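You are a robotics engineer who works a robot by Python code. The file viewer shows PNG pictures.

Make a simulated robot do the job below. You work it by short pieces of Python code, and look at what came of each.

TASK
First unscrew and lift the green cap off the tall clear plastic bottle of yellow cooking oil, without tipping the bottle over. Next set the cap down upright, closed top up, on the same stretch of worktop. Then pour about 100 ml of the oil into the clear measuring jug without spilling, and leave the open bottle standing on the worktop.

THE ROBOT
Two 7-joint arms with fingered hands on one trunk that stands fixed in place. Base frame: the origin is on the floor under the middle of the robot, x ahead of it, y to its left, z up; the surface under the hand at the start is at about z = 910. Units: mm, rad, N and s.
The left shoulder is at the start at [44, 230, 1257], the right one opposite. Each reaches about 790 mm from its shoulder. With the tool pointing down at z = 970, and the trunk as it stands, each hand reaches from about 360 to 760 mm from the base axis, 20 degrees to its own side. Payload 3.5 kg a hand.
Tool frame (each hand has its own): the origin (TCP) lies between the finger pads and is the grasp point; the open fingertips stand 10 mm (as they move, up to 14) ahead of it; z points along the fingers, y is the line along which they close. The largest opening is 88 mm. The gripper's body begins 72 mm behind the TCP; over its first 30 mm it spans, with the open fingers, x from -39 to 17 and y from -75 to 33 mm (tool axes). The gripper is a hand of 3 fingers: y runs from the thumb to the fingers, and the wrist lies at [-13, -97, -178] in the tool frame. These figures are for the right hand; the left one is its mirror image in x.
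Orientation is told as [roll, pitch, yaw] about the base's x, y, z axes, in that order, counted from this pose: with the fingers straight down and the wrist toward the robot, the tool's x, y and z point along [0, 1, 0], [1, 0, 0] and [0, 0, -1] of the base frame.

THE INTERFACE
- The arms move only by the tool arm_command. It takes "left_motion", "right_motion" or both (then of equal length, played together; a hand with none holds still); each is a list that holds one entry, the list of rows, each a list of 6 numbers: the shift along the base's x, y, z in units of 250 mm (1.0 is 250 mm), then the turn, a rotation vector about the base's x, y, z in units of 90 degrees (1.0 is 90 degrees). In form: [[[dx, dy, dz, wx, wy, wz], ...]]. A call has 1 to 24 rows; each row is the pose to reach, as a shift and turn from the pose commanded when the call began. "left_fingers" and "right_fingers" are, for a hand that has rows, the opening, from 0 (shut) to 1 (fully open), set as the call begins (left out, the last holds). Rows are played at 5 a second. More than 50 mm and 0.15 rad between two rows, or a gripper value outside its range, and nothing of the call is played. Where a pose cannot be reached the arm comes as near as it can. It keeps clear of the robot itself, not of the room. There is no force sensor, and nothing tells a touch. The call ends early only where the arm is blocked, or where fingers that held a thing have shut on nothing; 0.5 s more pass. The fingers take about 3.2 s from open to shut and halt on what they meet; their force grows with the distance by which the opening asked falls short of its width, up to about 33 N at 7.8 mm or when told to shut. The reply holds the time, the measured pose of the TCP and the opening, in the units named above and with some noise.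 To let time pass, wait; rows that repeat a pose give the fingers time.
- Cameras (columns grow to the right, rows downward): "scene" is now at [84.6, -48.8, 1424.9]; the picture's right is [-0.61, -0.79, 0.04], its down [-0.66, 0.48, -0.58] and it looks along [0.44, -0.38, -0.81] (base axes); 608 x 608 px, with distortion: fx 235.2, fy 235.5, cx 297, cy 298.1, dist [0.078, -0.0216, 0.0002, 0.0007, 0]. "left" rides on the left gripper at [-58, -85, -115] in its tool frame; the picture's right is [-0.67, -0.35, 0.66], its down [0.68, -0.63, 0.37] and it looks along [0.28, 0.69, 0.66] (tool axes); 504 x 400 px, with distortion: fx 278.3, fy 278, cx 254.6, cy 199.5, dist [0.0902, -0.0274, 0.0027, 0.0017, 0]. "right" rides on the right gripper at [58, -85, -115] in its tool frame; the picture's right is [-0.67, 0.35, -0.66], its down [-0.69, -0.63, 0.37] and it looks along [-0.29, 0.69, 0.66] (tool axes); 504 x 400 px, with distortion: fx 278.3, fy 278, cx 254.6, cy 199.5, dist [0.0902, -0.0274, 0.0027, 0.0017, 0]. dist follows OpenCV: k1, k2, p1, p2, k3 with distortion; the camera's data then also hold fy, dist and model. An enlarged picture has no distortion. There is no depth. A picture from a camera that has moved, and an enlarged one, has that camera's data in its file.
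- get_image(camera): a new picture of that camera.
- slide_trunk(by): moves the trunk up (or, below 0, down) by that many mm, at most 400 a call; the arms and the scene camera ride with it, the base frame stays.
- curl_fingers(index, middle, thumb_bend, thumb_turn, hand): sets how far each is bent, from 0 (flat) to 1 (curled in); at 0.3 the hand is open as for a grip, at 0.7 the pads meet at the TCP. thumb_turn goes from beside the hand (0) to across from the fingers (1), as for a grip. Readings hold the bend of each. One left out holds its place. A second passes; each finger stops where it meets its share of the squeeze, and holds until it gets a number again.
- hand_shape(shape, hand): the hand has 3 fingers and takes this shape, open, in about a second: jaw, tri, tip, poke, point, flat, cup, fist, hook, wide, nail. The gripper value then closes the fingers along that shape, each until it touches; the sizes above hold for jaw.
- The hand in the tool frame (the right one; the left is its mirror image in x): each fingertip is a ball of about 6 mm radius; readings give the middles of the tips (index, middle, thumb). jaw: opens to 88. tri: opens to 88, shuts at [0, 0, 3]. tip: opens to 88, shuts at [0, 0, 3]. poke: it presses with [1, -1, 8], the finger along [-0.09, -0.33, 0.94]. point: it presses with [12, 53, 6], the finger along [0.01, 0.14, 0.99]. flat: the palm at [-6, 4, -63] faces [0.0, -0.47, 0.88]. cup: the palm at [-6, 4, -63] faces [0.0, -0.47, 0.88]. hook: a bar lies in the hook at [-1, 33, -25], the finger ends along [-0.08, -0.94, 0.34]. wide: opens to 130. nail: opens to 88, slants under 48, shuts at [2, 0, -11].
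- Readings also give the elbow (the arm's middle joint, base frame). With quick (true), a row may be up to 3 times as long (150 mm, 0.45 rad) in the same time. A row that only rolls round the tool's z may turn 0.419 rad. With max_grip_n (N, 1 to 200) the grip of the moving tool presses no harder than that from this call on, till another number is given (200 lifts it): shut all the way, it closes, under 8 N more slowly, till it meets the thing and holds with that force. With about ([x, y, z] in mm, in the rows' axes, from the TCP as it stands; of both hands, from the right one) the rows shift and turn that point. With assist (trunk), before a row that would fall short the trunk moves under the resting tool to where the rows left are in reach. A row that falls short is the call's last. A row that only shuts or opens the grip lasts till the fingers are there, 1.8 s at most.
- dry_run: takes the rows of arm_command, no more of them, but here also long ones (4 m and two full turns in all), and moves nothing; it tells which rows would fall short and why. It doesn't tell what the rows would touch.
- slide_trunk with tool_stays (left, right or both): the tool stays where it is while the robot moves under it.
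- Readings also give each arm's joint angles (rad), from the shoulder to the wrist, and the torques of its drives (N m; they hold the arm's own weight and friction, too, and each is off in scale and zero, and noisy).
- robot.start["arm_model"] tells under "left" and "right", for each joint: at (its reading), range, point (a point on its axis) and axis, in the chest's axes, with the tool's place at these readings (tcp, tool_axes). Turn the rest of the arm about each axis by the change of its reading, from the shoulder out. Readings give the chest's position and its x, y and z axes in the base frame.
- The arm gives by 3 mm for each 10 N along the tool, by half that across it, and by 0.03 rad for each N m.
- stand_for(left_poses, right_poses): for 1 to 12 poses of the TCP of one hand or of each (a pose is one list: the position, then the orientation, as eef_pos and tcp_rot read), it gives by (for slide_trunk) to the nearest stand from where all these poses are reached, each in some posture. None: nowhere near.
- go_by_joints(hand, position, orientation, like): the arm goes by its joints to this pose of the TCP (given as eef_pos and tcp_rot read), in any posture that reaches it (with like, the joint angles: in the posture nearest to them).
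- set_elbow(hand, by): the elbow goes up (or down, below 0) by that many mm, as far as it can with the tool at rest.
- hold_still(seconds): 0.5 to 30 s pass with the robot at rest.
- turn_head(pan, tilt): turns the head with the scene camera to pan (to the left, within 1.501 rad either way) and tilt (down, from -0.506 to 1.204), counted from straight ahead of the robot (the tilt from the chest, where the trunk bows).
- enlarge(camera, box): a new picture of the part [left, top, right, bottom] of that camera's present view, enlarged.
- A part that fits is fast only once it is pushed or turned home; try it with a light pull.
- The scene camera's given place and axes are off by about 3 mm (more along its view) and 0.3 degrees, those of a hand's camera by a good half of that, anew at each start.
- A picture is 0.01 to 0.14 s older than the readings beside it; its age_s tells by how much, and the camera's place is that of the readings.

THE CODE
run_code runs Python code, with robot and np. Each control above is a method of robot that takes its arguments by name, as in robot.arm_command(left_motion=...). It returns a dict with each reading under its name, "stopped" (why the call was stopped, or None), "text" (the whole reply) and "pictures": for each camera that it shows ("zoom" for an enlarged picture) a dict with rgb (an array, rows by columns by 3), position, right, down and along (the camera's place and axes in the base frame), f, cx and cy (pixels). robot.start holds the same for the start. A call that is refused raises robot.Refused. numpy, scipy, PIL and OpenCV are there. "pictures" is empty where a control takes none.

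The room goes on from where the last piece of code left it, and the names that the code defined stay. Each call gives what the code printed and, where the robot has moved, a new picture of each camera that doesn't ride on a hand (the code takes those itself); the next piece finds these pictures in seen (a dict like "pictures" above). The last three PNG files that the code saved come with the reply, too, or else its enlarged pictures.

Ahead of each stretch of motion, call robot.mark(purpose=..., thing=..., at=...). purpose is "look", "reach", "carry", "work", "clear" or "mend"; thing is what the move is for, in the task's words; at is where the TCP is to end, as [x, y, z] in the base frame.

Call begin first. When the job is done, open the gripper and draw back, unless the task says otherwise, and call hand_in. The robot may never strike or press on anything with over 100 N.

Request:
begin()

```text
The code runs in /workdir/runs/start0.
time_s: 0.0
left_eef_pos: [402.7, -38.9, 1358.2]
left_tcp_rot: [0.003, 0.001, 0.0]
left_grip_width: 87.3
left_shape: jaw
left_bend: [0.3, 0.3, 0.3, 0.97]
left_fingertips: [[-4.6, 50.0, 0.4], [9.5, 50.4, 2.8], [0.2, -49.6, 0.6]]
left_joint angles: [2.478, 0.705, -1.475, 1.55, -1.909, 1.852, -2.358]
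left_joint torques: [9.51, 5.1, 3.91, -3.85, -0.37, -0.07, -0.04]
left_elbow: [234.9, 251.6, 1489.4]
right_eef_pos: [376.2, -398.7, 1276.0]
right_tcp_rot: [0.002, 0.0, 0.001]
right_grip_width: 87.5
right_shape: jaw
right_bend: [0.3, 0.3, 0.3, 0.97]
right_fingertips: [[4.9, 50.3, 2.7], [-8.4, 50.5, 2.7], [-0.1, -49.9, 1.0]]
right_joint angles: [0.056, 1.81, 0.661, 1.946, 2.302, -1.812, 1.094]
right_joint torques: [4.25, 10.02, 5.52, -1.67, -0.13, 0.17, 0.12]
right_elbow: [60.7, -529.4, 1311.3]
trunk travel left (down, up): [-301.0, 154.0]
chest position: [-8.4, -1.4, 1225.7]
chest axes: [[0.9978, 0.0003, -0.066], [-0.0002, 1.0, 0.0016], [0.066, -0.0016, 0.9978]]
head pan, tilt: [-0.66, 0.897]
at 0 s; pictures: scene
```

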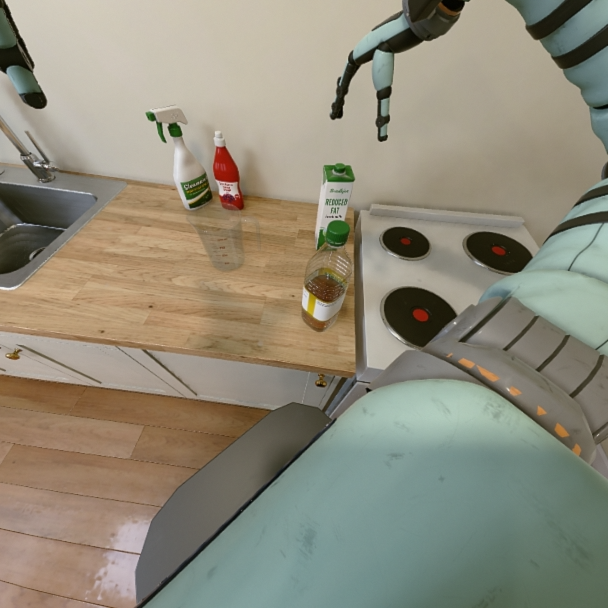

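```python
import json
s=robot.start
print(s.keys())
print(s['text'])
print(json.dumps(s['arm_model'],default=str))
p=s['pictures']['scene']
print({k:v for k,v in p.items() if k!='rgb'})
a=robot.enlarge(camera='scene',box=[270,205,400,335])
print({k:v for k,v in a['pictures']['zoom'].items() if k!='rgb'})
b=robot.enlarge(camera='scene',box=[170,180,280,290])
print({k:v for k,v in b['pictures']['zoom'].items() if k!='rgb'})
c=robot.enlarge(camera='scene',box=[100,90,420,410])
```

```text
dict_keys(['stopped', 'text', 'time_s', 'left_eef_pos', 'left_tcp_rot', 'left_grip_width', 'left_shape', 'left_bend', 'left_fingertips', 'left_joint angles', 'left_joint torques', 'left_elbow', 'right_eef_pos', 'right_tcp_rot', 'right_grip_width', 'right_shape', 'right_bend', 'right_fingertips', 'right_joint angles', 'right_joint torques', 'right_elbow', 'trunk travel left (down, up)', 'chest position', 'chest axes', 'head pan, tilt', 'pictures', 'arm_model'])
time_s: 0.0
left_eef_pos: [402.7, -38.9, 1358.2]
left_tcp_rot: [0.003, 0.001, 0.0]
left_grip_width: 87.3
left_shape: jaw
left_bend: [0.3, 0.3, 0.3, 0.97]
left_fingertips: [[-4.6, 50.0, 0.4], [9.5, 50.4, 2.8], [0.2, -49.6, 0.6]]
left_joint angles: [2.478, 0.705, -1.475, 1.55, -1.909, 1.852, -2.358]
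left_joint torques: [9.51, 5.1, 3.91, -3.85, -0.37, -0.07, -0.04]
left_elbow: [234.9, 251.6, 1489.4]
right_eef_pos: [376.2, -398.7, 1276.0]
right_tcp_rot: [0.002, 0.0, 0.001]
right_grip_width: 87.5
right_shape: jaw
right_bend: [0.3, 0.3, 0.3, 0.97]
right_fingertips: [[4.9, 50.3, 2.7], [-8.4, 50.5, 2.7], [-0.1, -49.9, 1.0]]
right_joint angles: [0.056, 1.81, 0.661, 1.946, 2.302, -1.812, 1.094]
right_joint torques: [4.25, 10.02, 5.52, -1.67, -0.13, 0.17, 0.12]
right_elbow: [60.7, -529.4, 1311.3]
trunk travel left (down, up): [-301.0, 154.0]
chest position: [-8.4, -1.4, 1225.7]
chest axes: [[0.9978, 0.0003, -0.066], [-0.0002, 1.0, 0.0016], [0.066, -0.0016, 0.9978]]
head pan, tilt: [-0.66, 0.897]
{"left": {"at": [2.47889, 0.70494, -1.47498, 1.55003, -1.91026, 1.85197, -2.35707], "range": [[-1.15192, 2.96706], [-0.40143, 2.56563], [-2.56563, 2.56563], [0.03491, 2.51327], [-2.86234, 2.86234], [-2.86234, 2.86234], [-3.00197, 3.00197]], "point": [[37.9, 175.0, 0.8], [50.1, 231.9, 34.8], [101.1, 246.7, 107.9], [224.8, 252.8, 280.9], [257.2, 168.5, 313.3], [291.6, -21.8, 332.7], [327.6, -21.9, 291.1]], "axis": [[0.0004, -0.9558, -0.294], [-0.7893, -0.1808, 0.5868], [-0.5642, -0.1635, -0.8093], [0.8089, 0.0871, -0.5815], [-0.1772, 0.9791, -0.0999], [0.136, 0.6147, 0.777], [-0.6537, 0.0018, 0.7567]], "slides": [false, false, false, false, false, false, false], "tcp": [400.2, -34.9, 161.8], "tool_axes": [[0.0, 1.0, -0.0024], [0.9978, 0.0002, 0.0667], [0.0667, -0.0024, -0.9978]]}, "right": {"at": [0.05603, 1.80938, 0.66235, 1.94587, 2.30157, -1.81148, 1.09502], "range": [[-1.15192, 2.96706], [-0.40143, 2.56563], [-2.56563, 2.56563], [0.03491, 2.51327], [-2.86234, 2.86234], [-2.86234, 2.86234], [-3.00197, 3.00197]], "point": [[37.9, -171.0, 1.4], [39.0, -238.4, 1.5], [39.2, -326.1, 23.0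], [61.6, -526.3, 91.7], [133.5, -504.6, 151.3], [269.3, -406.7, 250.1], [305.3, -406.8, 208.5]], "axis": [[-0.0006, -0.9549, 0.2971], [-0.9983, -0.0165, -0.0552], [0.0029, -0.9713, 0.238], [-0.6593, 0.1771, 0.7308], [0.6986, 0.5037, 0.5082], [0.9098, -0.3956, 0.1257], [0.6537, -0.0013, -0.7567]], "slides": [false, false, false, false, false, false, false], "tcp": [377.8, -394.3, 79.1], "tool_axes": [[-0.0008, 1.0, -0.0024], [0.9978, 0.001, 0.0667], [0.0667, -0.0023, -0.9978]]}}
{'position': array([  84.6,  -48.8, 1424.9]), 'right': array([-0.6118, -0.7901,  0.0392]), 'down': array([-0.6571,  0.48  , -0.5813]), 'along': array([ 0.4405, -0.3813, -0.8128]), 'f': 235.2, 'cx': 297.0, 'cy': 298.1, 'fy': 235.5, 'dist': array([ 0.078 , -0.0216,  0.0002,  0.0007,  0.    ]), 'model': 'radial', 'age_s': 0.027}
{'position': array([  84.6,  -48.8, 1424.9]), 'right': array([-0.6118, -0.7901,  0.0392]), 'down': array([-0.6571,  0.48  , -0.5813]), 'along': array([ 0.4405, -0.3813, -0.8128]), 'f': 1111.0, 'cx': 127.9, 'cy': 434.1, 'age_s': 0.027}
{'position': array([  84.6,  -48.8, 1424.9]), 'right': array([-0.6118, -0.7901,  0.0392]), 'down': array([-0.6571,  0.48  , -0.5813]), 'along': array([ 0.4405, -0.3813, -0.8128]), 'f': 1324.7, 'cx': 702.0, 'cy': 652.6, 'age_s': 0.027}
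at 0 s; pictures: 002_zoom.png, 003_zoom.png, 004_zoom.png
```

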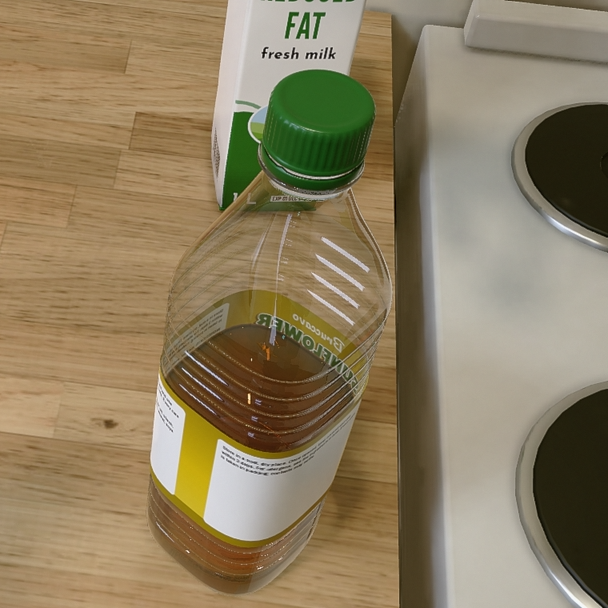

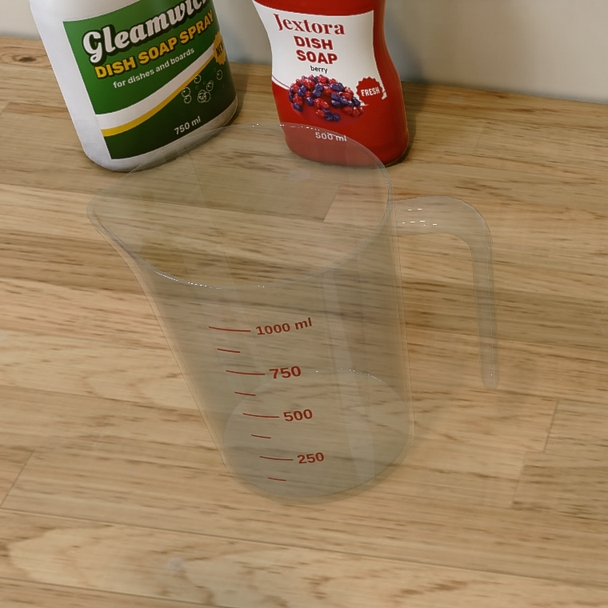

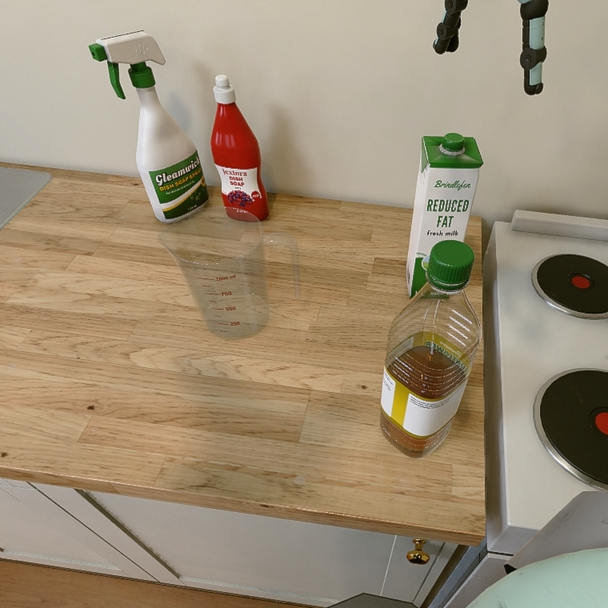

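```python
import cv2
from PIL import Image
Z1=a['pictures']['zoom'];Z2=b['pictures']['zoom'];Z3=c['pictures']['zoom'];S0=p
def save(p,n): Image.fromarray(np.asarray(p['rgb'] if isinstance(p,dict) else p).astype(np.uint8)).save(n)
R0=robot.get_image(camera='right')['pictures']['right']
L0=robot.get_image(camera='left')['pictures']['left']
for q in (R0,L0): print({k:v for k,v in q.items() if k!='rgb'})
save(cv2.resize(R0['rgb'],None,fx=2,fy=2,interpolation=cv2.INTER_CUBIC),'r.png');save(cv2.resize(L0['rgb'],None,fx=2,fy=2,interpolation=cv2.INTER_CUBIC),'l.png')
def ray(p,u,v):
    K=np.array([[p['f'],0,p['cx']],[0,p.get('fy',p['f']),p['cy']],[0,0,1.]])
    d=np.array(p.get('dist',np.zeros(5)),float)
    x,y=cv2.undistortPointsIter(np.array([[[u,v]]],float),K,d,None,None,(3,100,1e-9))[0,0]
    r=x*p['right']+y*p['down']+p['along']
    return np.array(p['position'],float),r/np.linalg.norm(r)
def onz(p,u,v,z):
    o,r=ray(p,u,v);return o+r*(z-o[2])/r[2]
def proj(p,P):
    P=np.atleast_2d(np.array(P,float))-p['position']
    X=np.stack([P@p['right'],P@p['down'],P@p['along']],1)
    K=np.array([[p['f'],0,p['cx']],[0,p.get('fy',p['f']),p['cy']],[0,0,1.]])
    d=np.array(p.get('dist',np.zeros(5)),float)
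    return cv2.projectPoints(X,np.zeros(3),np.zeros(3),K,d)[0][:,0]
def tri(obs):
    A=np.zeros((3,3));B=np.zeros(3);rs=[]
    for p,u,v in obs:
        o,r=ray(p,u,v);M=np.eye(3)-np.outer(r,r);A+=M;B+=M@o;rs.append((o,M))
    X=np.linalg.solve(A,B)
    return X,[round(float(np.linalg.norm(M@(X-o))),1) for o,M in rs]
np.set_printoptions(precision=3,suppress=True,linewidth=150)
for n,(u,v) in dict(corner=(355,374),backcorner=(353,209),front=(0,326),back=(130,182),bottle=(320,315),jug=(227,259)).items(): print(n,onz(S0,u,v,910))
```

```text
{'position': array([ 291.1, -340.8, 1392.3]), 'right': array([ 0.3506, -0.6695,  0.6549]), 'down': array([-0.6285, -0.6866, -0.3655]), 'along': array([ 0.6944, -0.2835, -0.6615]), 'f': 278.3, 'cx': 254.6, 'cy': 199.5, 'fy': 278.0, 'dist': array([ 0.0902, -0.0274,  0.0027,  0.0017,  0.    ]), 'model': 'radial', 'age_s': 0.047}
{'position': array([ 319.4,  -96.3, 1473.4]), 'right': array([-0.3476, -0.6702, -0.6558]), 'down': array([-0.6307,  0.6846, -0.3654]), 'along': array([ 0.6938,  0.2867, -0.6606]), 'f': 278.3, 'cx': 254.6, 'cy': 199.5, 'fy': 278.0, 'dist': array([ 0.0902, -0.0274,  0.0027,  0.0017,  0.    ]), 'model': 'radial', 'age_s': 0.04}
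corner [ 127.529 -268.075  910.   ]
backcorner [ 560.261 -703.09   910.   ]
front [693.943 290.643 910.   ]
back [1150.354 -112.473  910.   ]
bottle [ 286.573 -305.487  910.   ]
jug [ 600.037 -209.25   910.   ]
at 0 s; pictures: r.png, l.png
```

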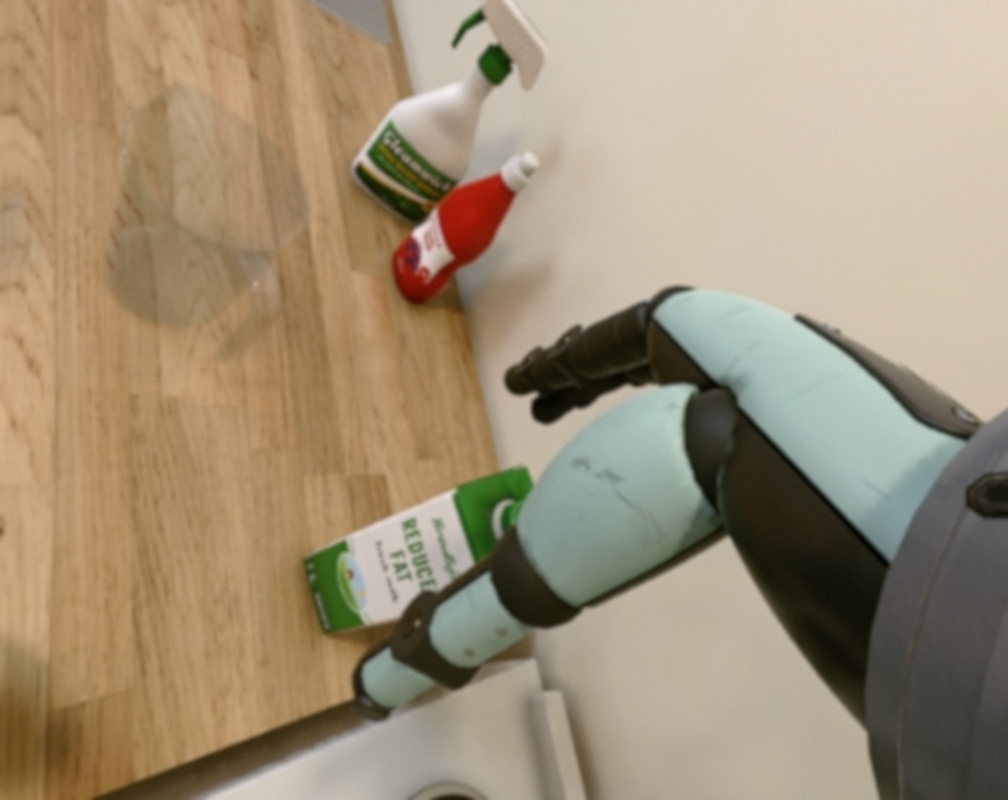

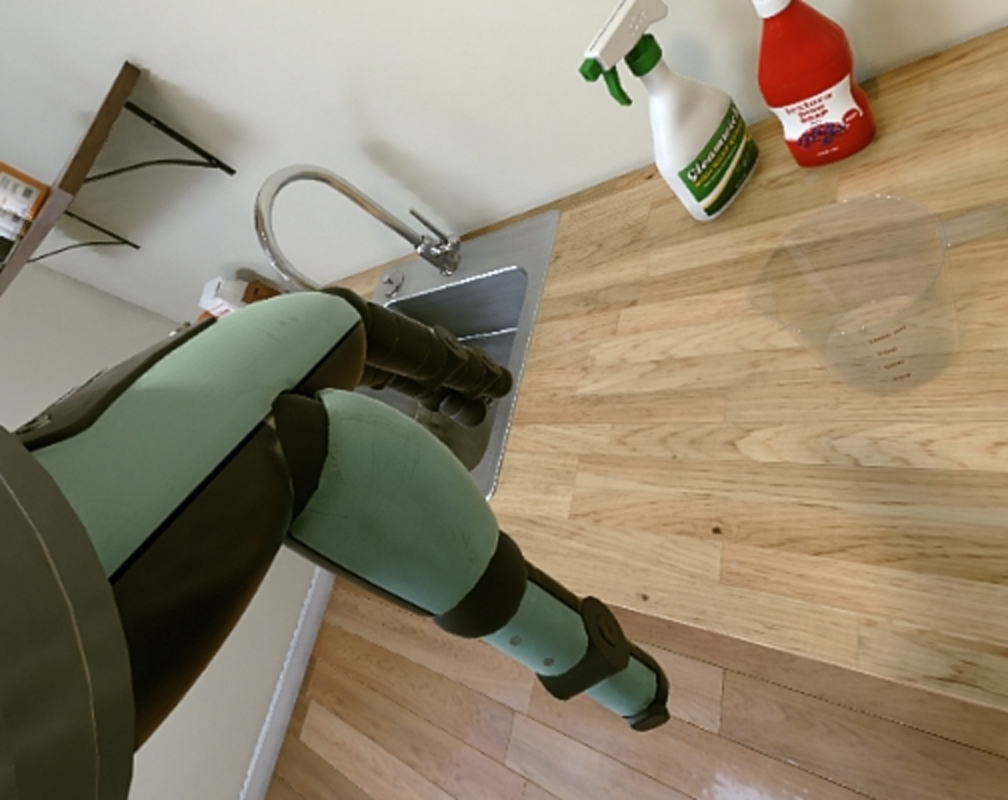

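```python
def ortho(p,z,x0=100,x1=900,y0=-700,y1=200,sc=1.0):
    xs=np.arange(x1,x0,-sc);ys=np.arange(y1,y0,-sc)
    X,Y=np.meshgrid(xs,ys,indexing='ij')
    P=np.stack([X,Y,np.full_like(X,z,dtype=float)],-1).reshape(-1,3)
    uv=proj(p,P).reshape(X.shape+(2,)).astype(np.float32)
    d=P-p['position'];ok=((d@p['along'])/np.linalg.norm(d,axis=1)>0.5).reshape(X.shape)
    uv[~ok]=-10
    return cv2.remap(np.asarray(p['rgb']),uv[...,0],uv[...,1],cv2.INTER_CUBIC)
def hp(im):
    g=cv2.cvtColor(im,cv2.COLOR_RGB2GRAY).astype(np.float32)
    return cv2.GaussianBlur(g,(0,0),2)-cv2.GaussianBlur(g,(0,0),12)
for z in range(895,930,3):
    A=hp(ortho(Z3,z,420,560,-190,20));B=hp(ortho(L0,z,420,560,-190,20))
    A2=hp(ortho(Z3,z,400,520,-420,-150));C=hp(ortho(R0,z,400,520,-420,-150))
    print(z,np.corrcoef(A.ravel(),B.ravel())[0,1].round(3),np.corrcoef(A2.ravel(),C.ravel())[0,1].round(3),cv2.phaseCorrelate(A,B)[0],cv2.phaseCorrelate(A2,C)[0])
ZL=robot.enlarge(camera='left',box=[364,75,504,215])['pictures']['zoom']
ZR=robot.enlarge(camera='right',box=[25,30,185,190])['pictures']['zoom']
ZB=robot.enlarge(camera='scene',box=[272,217,392,337])['pictures']['zoom']
```

```text
895 0.412 0.239 (-0.7718190134267928, 1.3438694302553245) (62.207098203305776, 6.753494400212141)
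898 0.499 0.164 (-0.21625830560455483, 0.6560742672127731) (0.025043297858530877, 3.563151771811633)
901 0.531 0.113 (0.1862532889702635, 0.021799778566403916) (-2.0395379890239553, 0.5323523395014291)
904 0.493 0.072 (0.6344744168699634, -0.588468104262347) (-0.6405905551785054, 0.8534570215185298)
907 0.402 0.018 (1.1593855658852874, -1.3628996390161632) (-0.28050281696044976, -1.108138382596664)
910 0.297 -0.043 (1.4293070284045228, -2.4817482577884533) (1.0844606845392661, -2.618633868232962)
913 0.203 -0.089 (60.90558546774461, 27.895901307485296) (0.440757699363985, 0.4403025939860896)
916 0.12 -0.109 (8.492562711260348, -1.071202153391738) (0.1520995132638916, -0.15659992100710696)
919 0.064 -0.103 (5.0168069182335415, -6.048570478832204) (-0.24338924626093217, 0.4956046069037754)
922 0.026 -0.085 (7.407658081423776, -8.090361463302813) (0.7417020597515034, -0.42153455982045784)
925 -0.002 -0.06 (0.46963018280590063, -10.072283137818303) (-0.2676767257678989, -4.156257668202585)
928 -0.028 -0.033 (5.862393034105978, -3.666724962045734) (0.513275026700569, 0.2030113039500705)
at 0 s; pictures: 007_zoom.png, 008_zoom.png, 009_zoom.png
```

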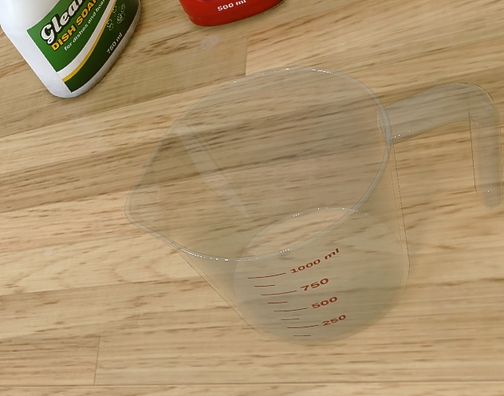

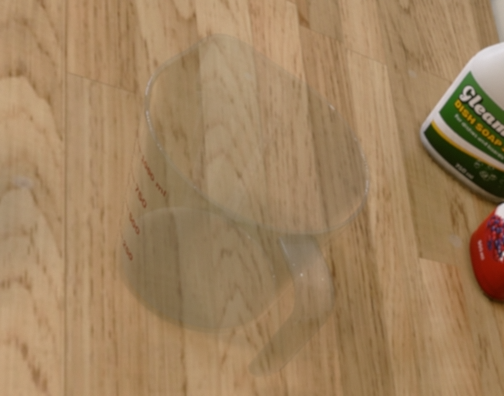

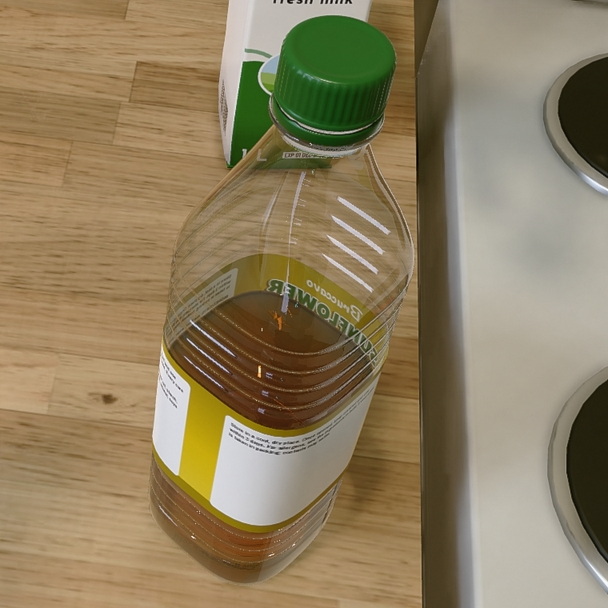

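```python
ims=[ortho(q,905,200,950,-650,150,1.5) for q in (Z3,L0,R0)]
save(np.concatenate(ims,1),'o.png')
print(tri([(Z2,88,209),(ZL,125,210),(ZR,218,34)]))
print(tri([(Z2,251,331),(ZL,286,273)]),tri([(Z2,293,460),(ZL,318,326)]))
print(tri([(Z2,490,383),(ZL,489,203),(ZR,255,370)]))
print(tri([(Z3,222,77),(R0,533/2,158/2)]))
print(tri([(Z3,121,97),(R0,454/2,46/2),(L0,628/2,104/2)]))
ZC=robot.enlarge(camera='scene',box=[295,265,365,335])['pictures']['zoom']
save(ZC,'zc.png')
ZD=robot.enlarge(camera='scene',box=[295,215,365,285])['pictures']['zoom']
save(ZD,'zd.png')
```

```text
(array([ 633.374, -150.584, 1055.341]), [0.5, 2.2, 2.1])
(array([ 552.961, -180.886, 1028.034]), [0.5, 0.5]) (array([ 558.222, -183.57 ,  941.265]), [0.5, 0.5])
(array([ 550.729, -291.041,  940.309]), [2.0, 1.5, 0.7])
(array([ 808.765, -350.259, 1138.738]), [0.7, 0.7])
(array([ 888.586, -222.722, 1109.712]), [2.1, 1.5, 1.6])
at 0 s; pictures: o.png, zc.png, zd.png
```

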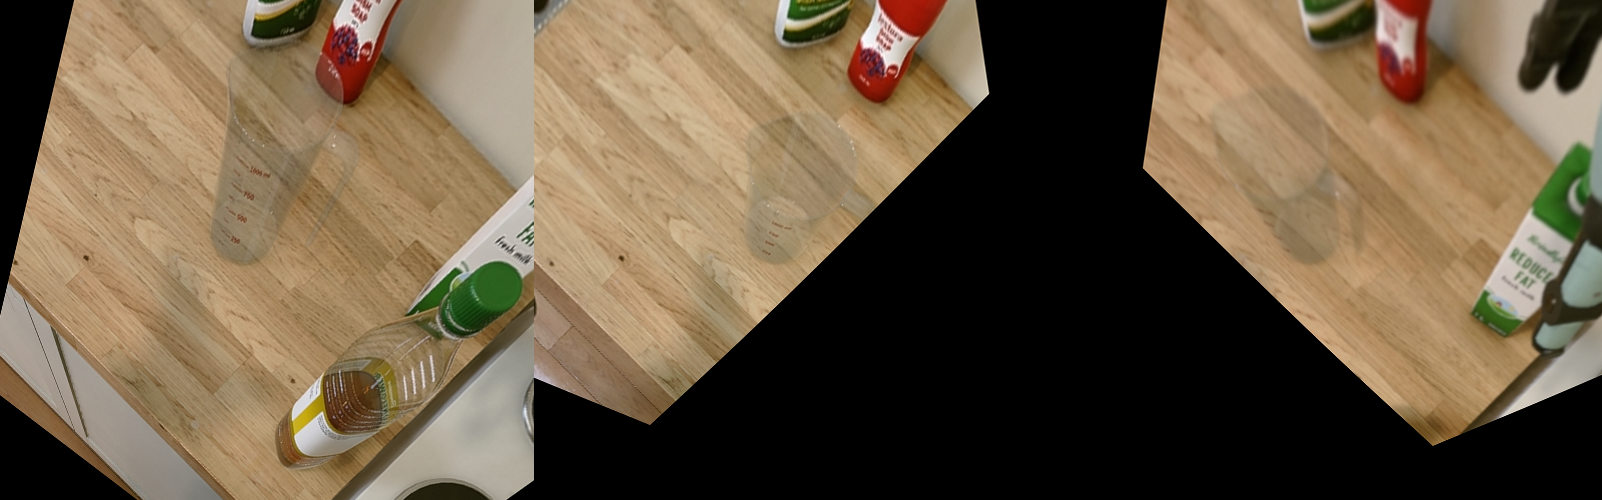

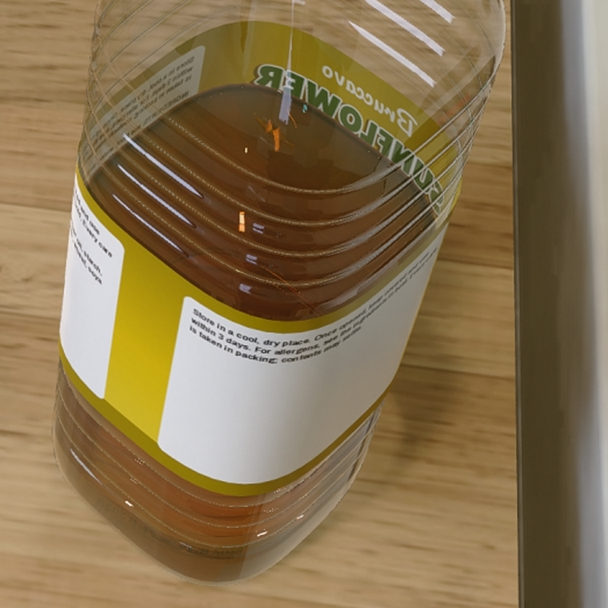

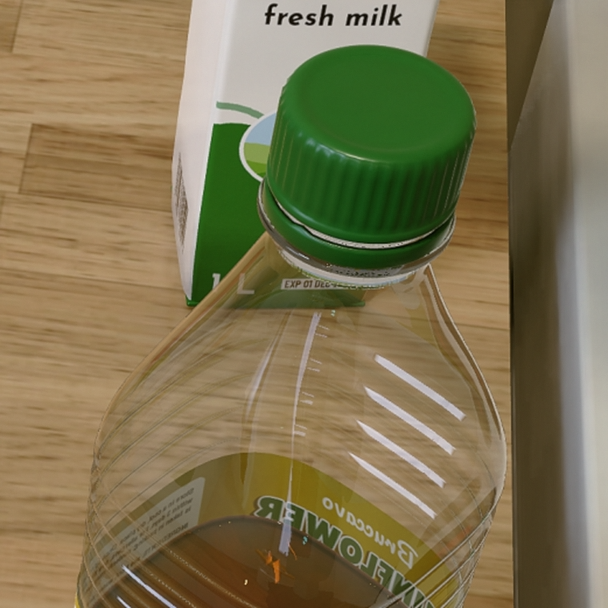

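```python
from scipy.optimize import least_squares
top=[(80,168),(100,210),(130,238),(190,282),(230,310),(270,321),(310,315),(350,297),(400,265),(440,225),(460,185),(100,108),(150,68),(200,35),(250,21),(300,30),(350,57),(400,92),(440,130)]
bot=[(61,358),(80,395),(110,425),(160,465),(200,487),(240,495),(280,488),(330,455),(370,415),(383,395)]
base=[(58,465),(75,495),(110,530),(160,565),(215,586),(260,578),(310,535),(350,490)]
oil=[(130,137),(170,108),(210,89),(250,86),(300,101),(350,132),(400,168)]
def se(P,c,w,n,yaw,w2=None):
    d=P[:2]-c;u=d[0]*np.cos(yaw)+d[1]*np.sin(yaw);v=-d[0]*np.sin(yaw)+d[1]*np.cos(yaw)
    return (abs(u)**n+abs(v*w/(w2 or w))**n)**(1/n)-w
for zt in (900,905,910):
    def res(x):
        c=x[:2];w,n,yaw,z1,z2,z3,w2=x[2:]
        return [se(onz(ZC,*q,z1),c,w,n,yaw,w2) for q in top]+[se(onz(ZC,*q,z2),c,w,n,yaw,w2) for q in bot]+[se(onz(ZC,*q,zt+8),c,w-1,n,yaw,w2-1) for q in base]+[se(onz(ZC,*q,z3),c,w-1,n,yaw,w2-1) for q in oil]
    r=least_squares(res,[286,-305,38,3.5,0,1050,980,1020,38]);print(zt,r.x,np.degrees(r.x[4]),np.std(r.fun))
    c0=r.x[:2]
    o,d=ray(ZD,380,103);t=((c0-o[:2])@d[:2])/(d[:2]@d[:2]);P=o+t*d;print(' cap',P,np.linalg.norm(onz(ZD,281,100,P[2])-onz(ZD,475,118,P[2])))
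# jug
rim={0:(Z2,[(130,172),(190,139),(250,124),(300,127),(350,143),(385,175),(391,205),(370,243),(320,273),(250,288),(200,285),(160,272)]),1:(ZL,[(180,120),(240,80),(290,68),(330,72),(370,92),(389,135),(370,188),(330,225),(280,250),(230,260),(195,254)]),2:(ZR,[(146,110),(160,150),(200,195),(260,229),(310,236),(350,219),(367,180),(355,135),(330,103)])}
def res(x): return [np.linalg.norm(onz(p,*q,x[2])[:2]-x[:2])-x[3] for p,l in rim.values() for q in l]
r=least_squares(res,[600,-210,1055,58]);print('rim',r.x,np.std(r.fun))
jb={0:(Z2,[(224,455),(250,488),(300,502),(360,491),(400,462),(413,430)]),1:(ZL,[(240,305),(270,335),(310,345),(360,334),(395,303),(408,270)]),2:(ZR,[(122,270),(145,305),(200,329),(250,322),(280,290)])}
def res(x): return [np.linalg.norm(onz(p,*q,x[2])[:2]-x[:2])-x[3] for p,l in jb.values() for q in l]
r=least_squares(res,[600,-210,910,48]);print('base',r.x,np.std(r.fun))
print('milk',tri([(ZD,187,303),(R0,307/2,560/2)]), onz(R0,326/2,632/2,905), tri([(Z3,428,167),(R0,528/2,470/2)]))
for zt in range(896,916,3):
    A=hp(ortho(L0,zt,560,760,-130,-40));C=hp(ortho(R0,zt,560,760,-130,-40));B=hp(ortho(Z3,zt,560,760,-130,-40))
    print(zt,np.corrcoef([A.ravel(),B.ravel(),C.ravel()])[[0,0,1],[1,2,2]])
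```

```text
900 [ 285.802 -300.381   41.091    3.024    0.136 1041.669  960.902 1018.554   41.182] 7.813657264570887 0.37116194899330024
 cap [ 285.383 -300.715 1185.612] 35.70957360599627
905 [ 283.846 -297.935   40.693    3.024    0.136 1045.394  965.413 1022.517   40.782] 7.813895196979762 0.36790858165984724
 cap [ 283.431 -298.266 1187.938] 35.36247976655919
910 [ 281.89  -295.49    40.295    3.024    0.136 1049.119  969.923 1026.479   40.381] 7.814133515164595 0.3646612592533199
 cap [ 281.48  -295.817 1190.264] 35.01538634850889
rim [ 601.296 -213.01  1052.369   59.33 ] 1.2461388494700982
base [ 601.309 -213.219  908.063   49.409] 1.3868050945258588
milk (array([ 481.178, -458.806,  902.699]), [1.5, 1.5]) [ 445.914 -507.018  905.   ] (array([ 559.714, -523.344, 1077.052]), [15.6, 15.6])
896 [0.537 0.249 0.297]
899 [0.757 0.236 0.235]
902 [0.922 0.229 0.191]
905 [0.97  0.223 0.179]
908 [0.888 0.214 0.172]
911 [0.715 0.199 0.143]
914 [0.504 0.177 0.091]
at 0 s; pictures: none, as the robot has not moved
```

```python
from scipy.spatial.transform import Rotation as Rot
R00=np.array([[0,1,0],[1,0,0],[0,0,-1.]]).T
def rpy2R(r): return Rot.from_euler('xyz',r).as_matrix()@R00
def R2rpy(R): return Rot.from_matrix(R@R00.T).as_euler('xyz')
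ZH=robot.enlarge(camera='scene',box=[315,0,475,160])['pictures']['zoom']
RR=rpy2R(s['right_tcp_rot']);PR=np.array(s['right_eef_pos'])
ys=np.arange(-110,110,0.3);zs=np.arange(-150,40,0.3)
Zg,Yg=np.meshgrid(zs,ys,indexing='ij')
P=PR+np.stack([Yg*0+3,Yg,Zg],-1).reshape(-1,3)@RR.T
uv=proj(ZH,P).reshape(Yg.shape+(2,)).astype(np.float32)
im=cv2.remap(np.asarray(ZH['rgb']),uv[...,0],uv[...,1],cv2.INTER_CUBIC)
for y in range(-100,101,20): cv2.line(im,(int((y+110)/.3),0),(int((y+110)/.3),2000),(255,0,0) if y==0 else (120,120,255),1)
for z in range(-140,41,20): cv2.line(im,(0,int((z+150)/.3)),(2000,int((z+150)/.3)),(255,0,0) if z==0 else (120,120,255),1)
save(im,'h.png');save(ZH,'zh.png')
import inspect
print([m for m in dir(robot) if not m.startswith('_')])
```

```text
['Refused', 'start']
at 0 s; pictures: h.png, zh.png
```

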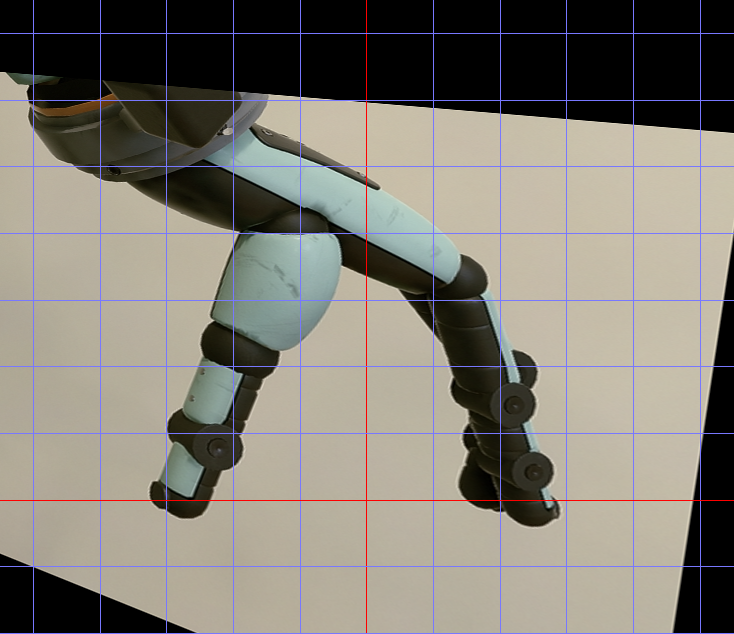

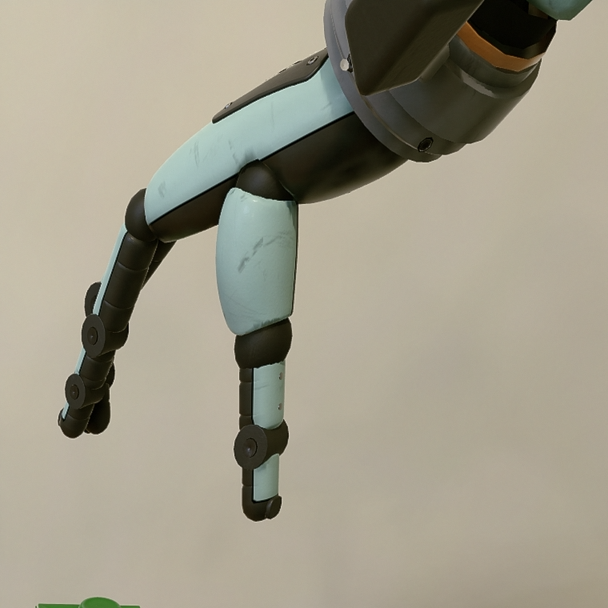

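```python
def Rz(d): return Rot.from_euler('z',d,degrees=True).as_matrix()
def side(hand,head):
    z=np.array([np.cos(np.radians(head)),np.sin(np.radians(head)),0]);x=np.array([0,0,1. if hand=='right' else -1.]);y=np.cross(z,x)
    return np.stack([x,y,z],1)
cmd={h:(np.array(s[h+'_eef_pos'],float),rpy2R(s[h+'_tcp_rot'])) for h in('left','right')}
def rows(h,poses):
    P0,R0_=cmd[h]
    return [[[float(v) for v in np.r_[(np.array(P)-P0)/250,Rot.from_matrix(R@R0_.T).as_rotvec()/(np.pi/2)]] for P,R in poses]]
BC=np.array([284.,-298]);ZT=904.5;JC=np.array([601.3,-213])
RL=side('left',-82.2);G=np.r_[BC,1015]
print(R2rpy(RL))
print(robot.stand_for(left_poses=[list(G)+list(R2rpy(RL)),list(G-80*RL[:,2])+list(R2rpy(RL))])['text'])
print(robot.dry_run(left_motion=rows('left',[(G-90*RL[:,2]+[40,0,60],RL),(G-70*RL[:,2],RL),(G,RL)]))['text'])
C=np.r_[BC,1180]
print(robot.dry_run(right_motion=rows('right',[(C,Rz(y)@R00) for y in range(0,180,15)]))['text'])
print(robot.dry_run(right_motion=rows('right',[(C,Rz(-y)@R00) for y in range(0,180,15)]))['text'])
```

```text
[-1.571  0.     0.136]
by: 0.0
left hand would fall short: row 1, 2, 3 (row 1: joint 5 at its end (1 is at the shoulder); short by 136.0 mm and 0.628 rad; another posture of the arm reaches the last pose; with assist the robot looks for a place from which the rows are in reach)
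left fingertips at the last pose, as now bent (base frame): [[332.0, -292.0, 1021.0], [334.0, -293.0, 1007.0], [234.0, -305.0, 1016.0]]
right hand would fall short: row 1, 2, 7, 8, 9, 10, 11, 12 (row 1: joint 4 at its end (1 is at the shoulder); short by 17.0 mm and 0.0 rad; another posture of the arm reaches the last pose; with assist the robot looks for a place from which the rows are in reach)
right fingertips at the last pose, as now bent (base frame): [[234.0, -289.0, 1180.0], [236.0, -275.0, 1179.0], [330.0, -309.0, 1181.0]]
right hand would fall short: row 1, 2, 3, 4, 5, 6, 7, 8, 9, 10, 11, 12 (row 1: joint 4 at its end (1 is at the shoulder); short by 17.0 mm and 0.0 rad; another posture of the arm reaches the last pose; with assist the robot looks for a place from which the rows are in reach)
right fingertips at the last pose, as now bent (base frame): [[236.0, -314.0, 1180.0], [232.0, -301.0, 1179.0], [330.0, -284.0, 1181.0]]
at 0 s; pictures: scene
```

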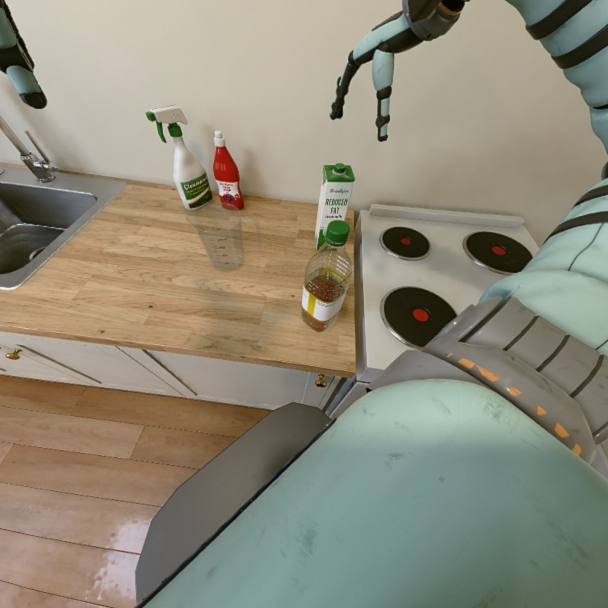

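```python
AM={h:{k:np.array(v,float) for k,v in s['arm_model'][h].items()} for h in('left','right')}
chest=[np.array(s['chest position'],float),np.array(s['chest axes'],float).T]
def rod(a,t):
    K=np.array([[0,-a[2],a[1]],[a[2],0,-a[0]],[-a[1],a[0],0]]);return np.eye(3)+np.sin(t)*K+(1-np.cos(t))*K@K
for h in AM: AM[h]['axis']/=np.linalg.norm(AM[h]['axis'],axis=1)[:,None]
def fk(h,q,dz=0):
    m=AM[h];R=chest[1].copy();t=chest[0]+[0,0,dz];pts=[];axs=[]
    for i in range(7):
        pts.append(R@m['point'][i]+t);axs.append(R@m['axis'][i])
        Ri=rod(m['axis'][i],q[i]-m['at'][i]);t=t+R@(m['point'][i]-Ri@m['point'][i]);R=R@Ri
    return R@m['tcp']+t,R@m['tool_axes'].T,np.array(pts),np.array(axs)
def rv(R): return cv2.Rodrigues(R)[0].ravel()
def ik(h,P,R,q0,dz=0,it=60,marg=0.03):
    q=np.array(q0,float);lo=AM[h]['range'][:,0]+marg;hi=AM[h]['range'][:,1]-marg
    for _ in range(it):
        p,r,pts,axs=fk(h,q,dz)
        e=np.r_[(P-p)/300,rv(R@r.T)]
        if np.linalg.norm(e)<1e-3:break
        J=np.r_[np.cross(axs,p-pts).T/300,axs.T]
        dq=J.T@np.linalg.solve(J@J.T+2e-3*np.eye(6),e)
        st=((q<=lo)&(dq<0))|((q>=hi)&(dq>0))
        if st.any():
            J[:,st]=0;dq=J.T@np.linalg.solve(J@J.T+2e-3*np.eye(6),e)
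        q=np.clip(q+dq*min(1,0.5/np.abs(dq).max()),lo,hi)
    return q,np.linalg.norm(e)
def margin(h,q): return np.minimum(q-AM[h]['range'][:,0],AM[h]['range'][:,1]-q).min()
Q={h:np.array(s[h+'_joint angles']) for h in AM}
for h in AM: print(fk(h,Q[h])[0],fk(h,Q[h])[2][[1,3,5]])
rng=np.random.default_rng(0)
def sols(h,P,R,dz=0,n=60):
    out=[]
    for _ in range(n):
        q,e=ik(h,P,R,rng.uniform(*AM[h]['range'].T),dz)
        if e<2e-3: out.append(q)
    return out
for h,R in (('left',RL),('right',side('right',7.8)),('right',side('right',97.8))):
    print(h)
    for q in sorted(sols(h,G,R,0,30),key=lambda q:(np.sign(q[5]),fk(h,q)[2][3][2])): print(q,fk(h,q)[2][3].round(),round(margin(h,q),2))
```

```text
[ 401.562  -36.342 1360.248] [[  43.854  230.463 1257.477]
 [ 234.598  251.085 1491.377]
 [ 304.856  -23.552 1538.167]]
[ 373.789 -395.802 1278.636] [[  30.66  -239.791 1224.241]
 [  59.246 -527.781 1312.439]
 [ 277.141 -408.315 1456.592]]
left
[-0.016 -0.366 -1.073  1.566 -0.861 -0.412  2.356] [ 22. 110. 952.] 0.04
[-0.028 -0.371 -1.069  1.565 -0.857 -0.401  2.334] [ 19. 108. 953.] 0.03
[-0.028 -0.371 -1.069  1.566 -0.857 -0.401  2.334] [ 19. 108. 953.] 0.03
[-0.028 -0.371 -1.069  1.566 -0.856 -0.401  2.333] [ 19. 108. 953.] 0.03
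[-0.028 -0.371 -1.069  1.566 -0.856 -0.401  2.333] [ 19. 108. 953.] 0.03
[ 0.433 -0.196 -1.289  1.579 -0.747 -0.868  2.972] [134. 147. 954.] 0.03
[ 0.778 -0.134 -1.486  1.583 -0.509 -1.203 -2.929] [214. 148. 996.] 0.07
[ 1.262 -0.161 -1.769  1.581 -0.076 -1.602 -2.378] [ 284.  109. 1094.] 0.24
[ 0.074 -0.325 -1.111  1.569  2.011  0.501 -0.885] [ 43. 120. 947.] 0.08
[-0.029 -0.371 -1.068  1.566  2.084  0.4   -1.011] [ 19. 108. 953.] 0.03
[ 1.568 -0.245 -1.934  1.575  2.272  1.776  0.023] [ 290.   67. 1163.] 0.16
right
code8:24: RuntimeWarning: divide by zero encountered in scalar divide
  q=np.clip(q+dq*min(1,0.5/np.abs(dq).max()),lo,hi)
right
[-0.003  0.063  0.87   1.942  2.69  -2.385  1.292] [  28. -281.  925.] 0.17
[-0.012  0.071  0.858  1.941  2.681 -2.361  1.272] [  25. -283.  925.] 0.18
[-0.178  0.26   0.643  1.933  2.589 -1.954  0.945] [ -23. -334.  941.] 0.27
[-0.339  0.558  0.401  1.922  2.652 -1.532  0.581] [ -63. -406.  989.] 0.21
[-0.404  0.746  0.273  1.918  2.767 -1.335  0.36 ] [ -71. -446. 1026.] 0.1
[-0.414  0.782  0.25   1.917  2.795 -1.303  0.316] [ -71. -453. 1034.] 0.07
[-0.425  0.826  0.221  1.916  2.832 -1.266  0.263] [ -71. -462. 1043.] 0.03
[-0.408  1.427 -0.263  1.917 -2.67  -1.075 -0.533] [ -10. -536. 1178.] 0.19
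[-0.305  1.548 -0.456  1.924 -2.475 -1.118 -0.68 ] [  15. -541. 1204.] 0.39
[ 0.472  1.725 -1.434  1.955 -2.117 -1.291 -0.918] [  77. -538. 1251.] 0.56
[ 0.895  1.715 -1.925  1.952 -2.027 -1.364 -0.97 ] [  99. -534. 1262.] 0.56
[ 1.143  1.682 -2.223  1.943 -1.955 -1.424 -1.002] [ 115. -529. 1270.] 0.34
[ 1.379  1.612 -2.528  1.931 -1.842 -1.518 -1.038] [ 140. -521. 1278.] 0.04
[ 1.384  1.61  -2.534  1.931 -1.839 -1.52  -1.039] [ 141. -521. 1278.] 0.03
[-0.369  0.637  0.346  1.921 -1.278  1.443  2.801] [ -68. -424. 1004.] 0.2
[ 0.249  1.712 -1.173  1.951  0.276  1.253  1.562] [  65. -540. 1243.] 0.56
[ 0.308  1.716 -1.242  1.952  0.284  1.264  1.546] [  68. -540. 1245.] 0.56
[ 0.429  1.723 -1.384  1.954  0.299  1.284  1.514] [  75. -539. 1249.] 0.56
[ 1.106  1.689 -2.178  1.945  0.367  1.413  1.337] [ 113. -530. 1268.] 0.39
at 0 s; pictures: none, as the robot has not moved
```

```python
import warnings;warnings.filterwarnings('ignore')
for y in range(-180,180,20):
    S=sols('right',C,Rz(y)@R00,0,24)
    print('yaw',y,len(S))
    for sg in(-1,1):
        T=[q for q in S if np.sign(q[5])==sg]
        if T:
            T=sorted(T,key=lambda q:fk('right',q)[2][3][2])
            for q in (T[0],T[len(T)//2],T[-1]): print('   ',q,fk('right',q)[2][3].round(),round(margin('right',q),2))
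```

```text
yaw -180 12
    [ 2.256 -0.367  2.015  2.052 -1.671 -2.293  2.667] [ 256.  -27. 1336.] 0.03
    [ 1.945  1.548 -1.63   2.057 -2.832 -2.491 -1.236] [ 173. -483. 1364.] 0.03
    [ 2.376 -0.307  2.168  2.048 -1.787 -2.175  2.696] [ 246.  -32. 1368.] 0.09
    [ 1.461  1.499 -1.03   2.049 -1.951  2.832 -0.165] [ 189. -494. 1312.] 0.03
    [ 2.292 -0.352  2.06   2.052 -0.189  2.257 -2.094] [ 253.  -28. 1345.] 0.05
    [ 2.631 -0.07   2.521  2.036 -0.186  1.915 -1.516] [ 215.  -69. 1449.] 0.05
yaw -160 10
    [ 1.822  1.487 -1.438  2.112 -2.64  -2.826 -1.138] [ 192. -478. 1354.] 0.04
    [ 1.911  1.49  -1.548  2.113 -2.727 -2.731 -1.257] [ 188. -475. 1364.] 0.13
    [ 1.911  1.49  -1.548  2.113 -2.727 -2.731 -1.257] [ 188. -475. 1364.] 0.13
    [ 1.828  1.488 -1.445  2.112 -2.018  2.819 -0.517] [ 191. -477. 1354.] 0.04
    [ 2.043  1.487 -1.71   2.112 -1.841  2.622 -0.421] [ 184. -470. 1379.] 0.24
    [-0.536  2.486  0.755  1.962 -1.494  2.329 -0.5  ] [ 148. -418. 1435.] 0.08
yaw -140 11
    [-0.948  2.385  1.317  2.032 -2.795 -2.778 -1.62 ] [ 168. -447. 1388.] 0.07
    [-0.948  2.385  1.317  2.032 -2.795 -2.778 -1.62 ] [ 168. -447. 1388.] 0.07
    [-0.948  2.385  1.317  2.032 -2.795 -2.778 -1.62 ] [ 168. -447. 1388.] 0.07
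    [ 2.017  1.456 -1.628  2.195 -2.136  2.824 -0.833] [ 192. -465. 1379.] 0.04
    [-0.624  2.456  0.936  2.041 -1.757  2.459 -0.776] [ 154. -425. 1425.] 0.11
    [ 2.71   1.23  -2.515  2.173 -1.523  2.113 -0.617] [ 157. -400. 1480.] 0.05
yaw -120 4
    [ 2.101  1.448 -1.672  2.297 -2.266  2.821 -1.114] [ 189. -460. 1391.] 0.04
    [-0.801  2.395  1.213  2.142 -2.112  2.664 -1.118] [ 159. -440. 1404.] 0.17
    [ 2.726  1.255 -2.449  2.278 -1.685  2.119 -0.819] [ 151. -405. 1480.] 0.12
yaw -100 5
    [ 2.591  1.394 -2.194  2.401  2.831 -2.291 -2.554] [ 152. -437. 1449.] 0.03
    [-0.252  2.536  0.666  2.281  2.832 -2.091 -2.855] [ 112. -400. 1466.] 0.03
    [-0.252  2.536  0.666  2.281  2.832 -2.091 -2.855] [ 112. -400. 1466.] 0.03
    [ 2.115  1.477 -1.627  2.412 -2.39   2.799 -1.376] [ 180. -465. 1392.] 0.06
    [ 2.369  1.453 -1.928  2.409 -2.147  2.509 -1.184] [ 166. -453. 1421.] 0.1
    [-0.252  2.536  0.666  2.281 -1.734  2.091 -1.137] [ 112. -400. 1466.] 0.03
yaw -80 3
    [-1.053  2.267  1.6    2.377 -2.544  2.759 -1.736] [ 146. -470. 1374.] 0.1
    [-0.808  2.275  1.349  2.378 -2.321  2.543 -1.576] [ 135. -464. 1393.] 0.13
    [-0.212  2.42   0.717  2.399 -1.885  2.063 -1.347] [  98. -427. 1451.] 0.11
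yaw -60 2
    [-0.673  2.17   1.268  2.483 -2.27   2.307 -1.74 ] [ 106. -481. 1387.] 0.03
    [-0.672  2.17   1.267  2.483 -2.269  2.306 -1.74 ] [ 106. -481. 1388.] 0.03
    [-0.672  2.17   1.267  2.483 -2.269  2.306 -1.74 ] [ 106. -481. 1388.] 0.03
yaw -40 0
yaw -20 0
yaw 0 0
yaw 20 2
    [-0.655  1.629  1.243  2.483  2.194 -1.469  0.959] [   0. -537. 1279.] 0.03
    [-0.656  1.629  1.243  2.483  2.194 -1.469  0.958] [   0. -537. 1279.] 0.03
    [-0.656  1.629  1.243  2.483  2.194 -1.469  0.958] [   0. -537. 1279.] 0.03
yaw 40 15
    [ 0.424  1.077  0.595  2.43   2.743 -2.479  1.263] [ 137. -504. 1117.] 0.08
    [ 1.512  2.276 -1.158  2.482  2.479 -1.071  0.128] [ -36. -504. 1348.] 0.03
    [ 2.925  0.295  2.326  2.465 -1.516 -1.395 -1.945] [ 138. -161. 1538.] 0.04
    [ 1.591  2.265 -1.225  2.483 -1.277  1.101  2.704] [ -34. -507. 1341.] 0.03
    [ 0.829  2.516 -0.683  2.453 -0.683  0.761  2.358] [ -50. -440. 1434.] 0.05
    [2.934 0.304 2.331 2.465 0.832 1.379 0.414] [ 136. -163. 1540.] 0.03
yaw 60 13
    [ 0.419  1.095  0.544  2.316  2.832 -2.392  0.865] [ 135. -506. 1120.] 0.03
    [-0.05   1.505  0.684  2.289  2.609 -1.695  0.257] [  46. -542. 1221.] 0.22
    [ 1.139  2.259 -0.897  2.355  2.832 -1.096 -0.447] [ -20. -495. 1377.] 0.03
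    [ 0.533  0.944  0.559  2.323 -2.502  2.809  1.921] [ 170. -479. 1096.] 0.05
    [ 2.242 -0.047  1.852  2.37   0.025  2.83  -0.951] [ 290. -105. 1384.] 0.03
    [ 0.601  2.527 -0.578  2.327 -0.395  0.935  1.7  ] [ -21. -430. 1453.] 0.04
yaw 80 23
    [ 0.165  1.498  0.455  2.188  2.82  -1.85  -0.001] [  74. -539. 1218.] 0.04
    [ 2.294  2.09  -1.96   2.257  2.807 -1.498 -0.429] [  28. -527. 1312.] 0.06
    [ 0.364  2.53  -0.422  2.2   -2.83  -1.178 -1.271] [  14. -423. 1465.] 0.03
    [ 0.534  1.008  0.462  2.211 -2.224  2.673  1.736] [ 167. -488. 1110.] 0.19
    [ 2.267 -0.021  1.935  2.257 -0.12   2.832 -1.21 ] [ 289. -110. 1391.] 0.03
    [ 0.452  2.431 -0.435  2.206 -0.462  1.188  1.356] [  11. -446. 1445.] 0.13
yaw 100 11
    [ 2.308 -0.015  2.03   2.158 -0.985 -2.708 -2.156] [ 283. -109. 1400.] 0.15
    [ 0.189  2.441 -0.217  2.088 -2.821 -1.427 -1.362] [  46. -438. 1453.] 0.04
    [ 0.164  2.496 -0.231  2.087 -2.768 -1.422 -1.426] [  48. -425. 1463.] 0.07
    [ 0.344  1.603  0.183  2.099 -1.364  1.923  1.56 ] [  90. -536. 1250.] 0.41
    [ 1.129  1.969 -0.839  2.147 -1.021  1.62   1.4  ] [  56. -519. 1343.] 0.37
    [ 0.256  2.306 -0.189  2.093 -0.636  1.454  1.104] [  44. -466. 1425.] 0.26
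yaw 120 15
    [ 0.655  1.181  0.124  2.043 -2.799 -2.716  0.264] [ 176. -502. 1162.] 0.06
    [-0.041  2.371  0.068  1.992 -2.828 -1.672 -1.417] [  77. -449. 1438.] 0.03
    [ 2.569  0.149  2.364  2.073 -1.621 -2.164 -2.562] [ 237. -133. 1470.] 0.2
    [ 1.06   1.796 -0.701  2.069 -1.2    1.936  1.099] [ 100. -523. 1317.] 0.44
    [ 2.264 -0.08   2.024  2.085 -0.341  2.778 -1.683] [ 286.  -95. 1381.] 0.08
    [ 2.71   0.329  2.527  2.065  0.031  1.926 -0.612] [ 204. -175. 1509.] 0.04
yaw 140 14
    [ 0.791  1.282 -0.123  2.005 -2.594 -2.832  0.039] [ 184. -505. 1199.] 0.03
    [ 2.193 -0.182  1.962  2.042 -1.124 -2.802 -2.698] [ 288.  -74. 1351.] 0.06
    [ 2.202 -0.179  1.974  2.042 -1.149 -2.777 -2.713] [ 287.  -74. 1353.] 0.09
    [ 0.855  1.447 -0.297  2.009 -1.68   2.521  0.763] [ 163. -516. 1240.] 0.34
    [ 2.204 -0.178  1.976  2.042 -0.44   2.773 -2.002] [ 287.  -74. 1354.] 0.09
    [ 2.658  0.211  2.536  2.022 -0.102  2.006 -0.943] [ 218. -143. 1490.] 0.03
yaw 160 11
    [ 1.058  1.431 -0.53   2.009 -1.921  2.821  0.244] [ 185. -505. 1257.] 0.04
    [ 2.049 -0.317  1.784  2.034 -0.553  2.832 -2.463] [ 288.  -53. 1301.] 0.03
    [ 2.635  0.08   2.536  2.012 -0.178  1.998 -1.24 ] [ 221. -108. 1471.] 0.03
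at 0 s; pictures: none, as the robot has not moved
```

```python
import re
def short(txt):
    m=re.search(r'fall short: row ([\d, ]+)',txt)
    return ([int(x) for x in m.group(1).replace(' ','').split(',') if x],txt[m.end():m.end()+110]) if m else ([],'')
for xy in [(284,-298),(320,-320),(350,-280),(380,-250),(420,-250),(420,-180),(460,-130),(480,-60)]:
    Cx=np.r_[xy,1180.]
    out=[]
    for sg in(1,-1):
        ys=[30+sg*10*i for i in range(24)]
        t=robot.dry_run(right_motion=rows('right',[(Cx,Rz(y)@R00) for y in ys]))['text']
        l,why=short(t);out.append((ys[l[0]-1] if l else 'all',why[:60]))
    print(xy,out)
```

```text
(284, -298) [(90, '(row 7: joint 5 at its end (1 is at the shoulder); short by '), (0, '(row 4: joint 4 at its end (1 is at the shoulder); short by ')]
(320, -320) [(90, '(row 7: joint 5 at its end (1 is at the shoulder); short by '), (-90, '(row 13: joint 2, 7 at its end (1 is at the shoulder); short')]
(350, -280) [(100, '(row 8: joint 5 at its end (1 is at the shoulder); short by '), (-80, '(row 12: joint 2, 7 at its end (1 is at the shoulder); short')]
(380, -250) [(110, '(row 9: joint 5 at its end (1 is at the shoulder); short by '), (-100, '(row 14: joint 3, 7 at its end (1 is at the shoulder); short')]
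(420, -250) [(110, '(row 9: joint 5 at its end (1 is at the shoulder); short by '), (-110, '(row 15: joint 3, 7 at its end (1 is at the shoulder); short')]
(420, -180) [(120, '(row 10: joint 5 at its end (1 is at the shoulder); short by'), (-80, '(row 12: the arm would meet the other arm; short by 0.0 mm a')]
(460, -130) [(130, '(row 11: joint 5 at its end (1 is at the shoulder); short by'), (-40, '(row 8: the arm would meet the other arm; short by 0.0 mm an')]
(480, -60) [(140, '(row 12: joint 5 at its end (1 is at the shoulder); short by'), (0, '(row 4: the arm would meet the other arm; short by 1.0 mm an')]
at 0 s; pictures: scene
```

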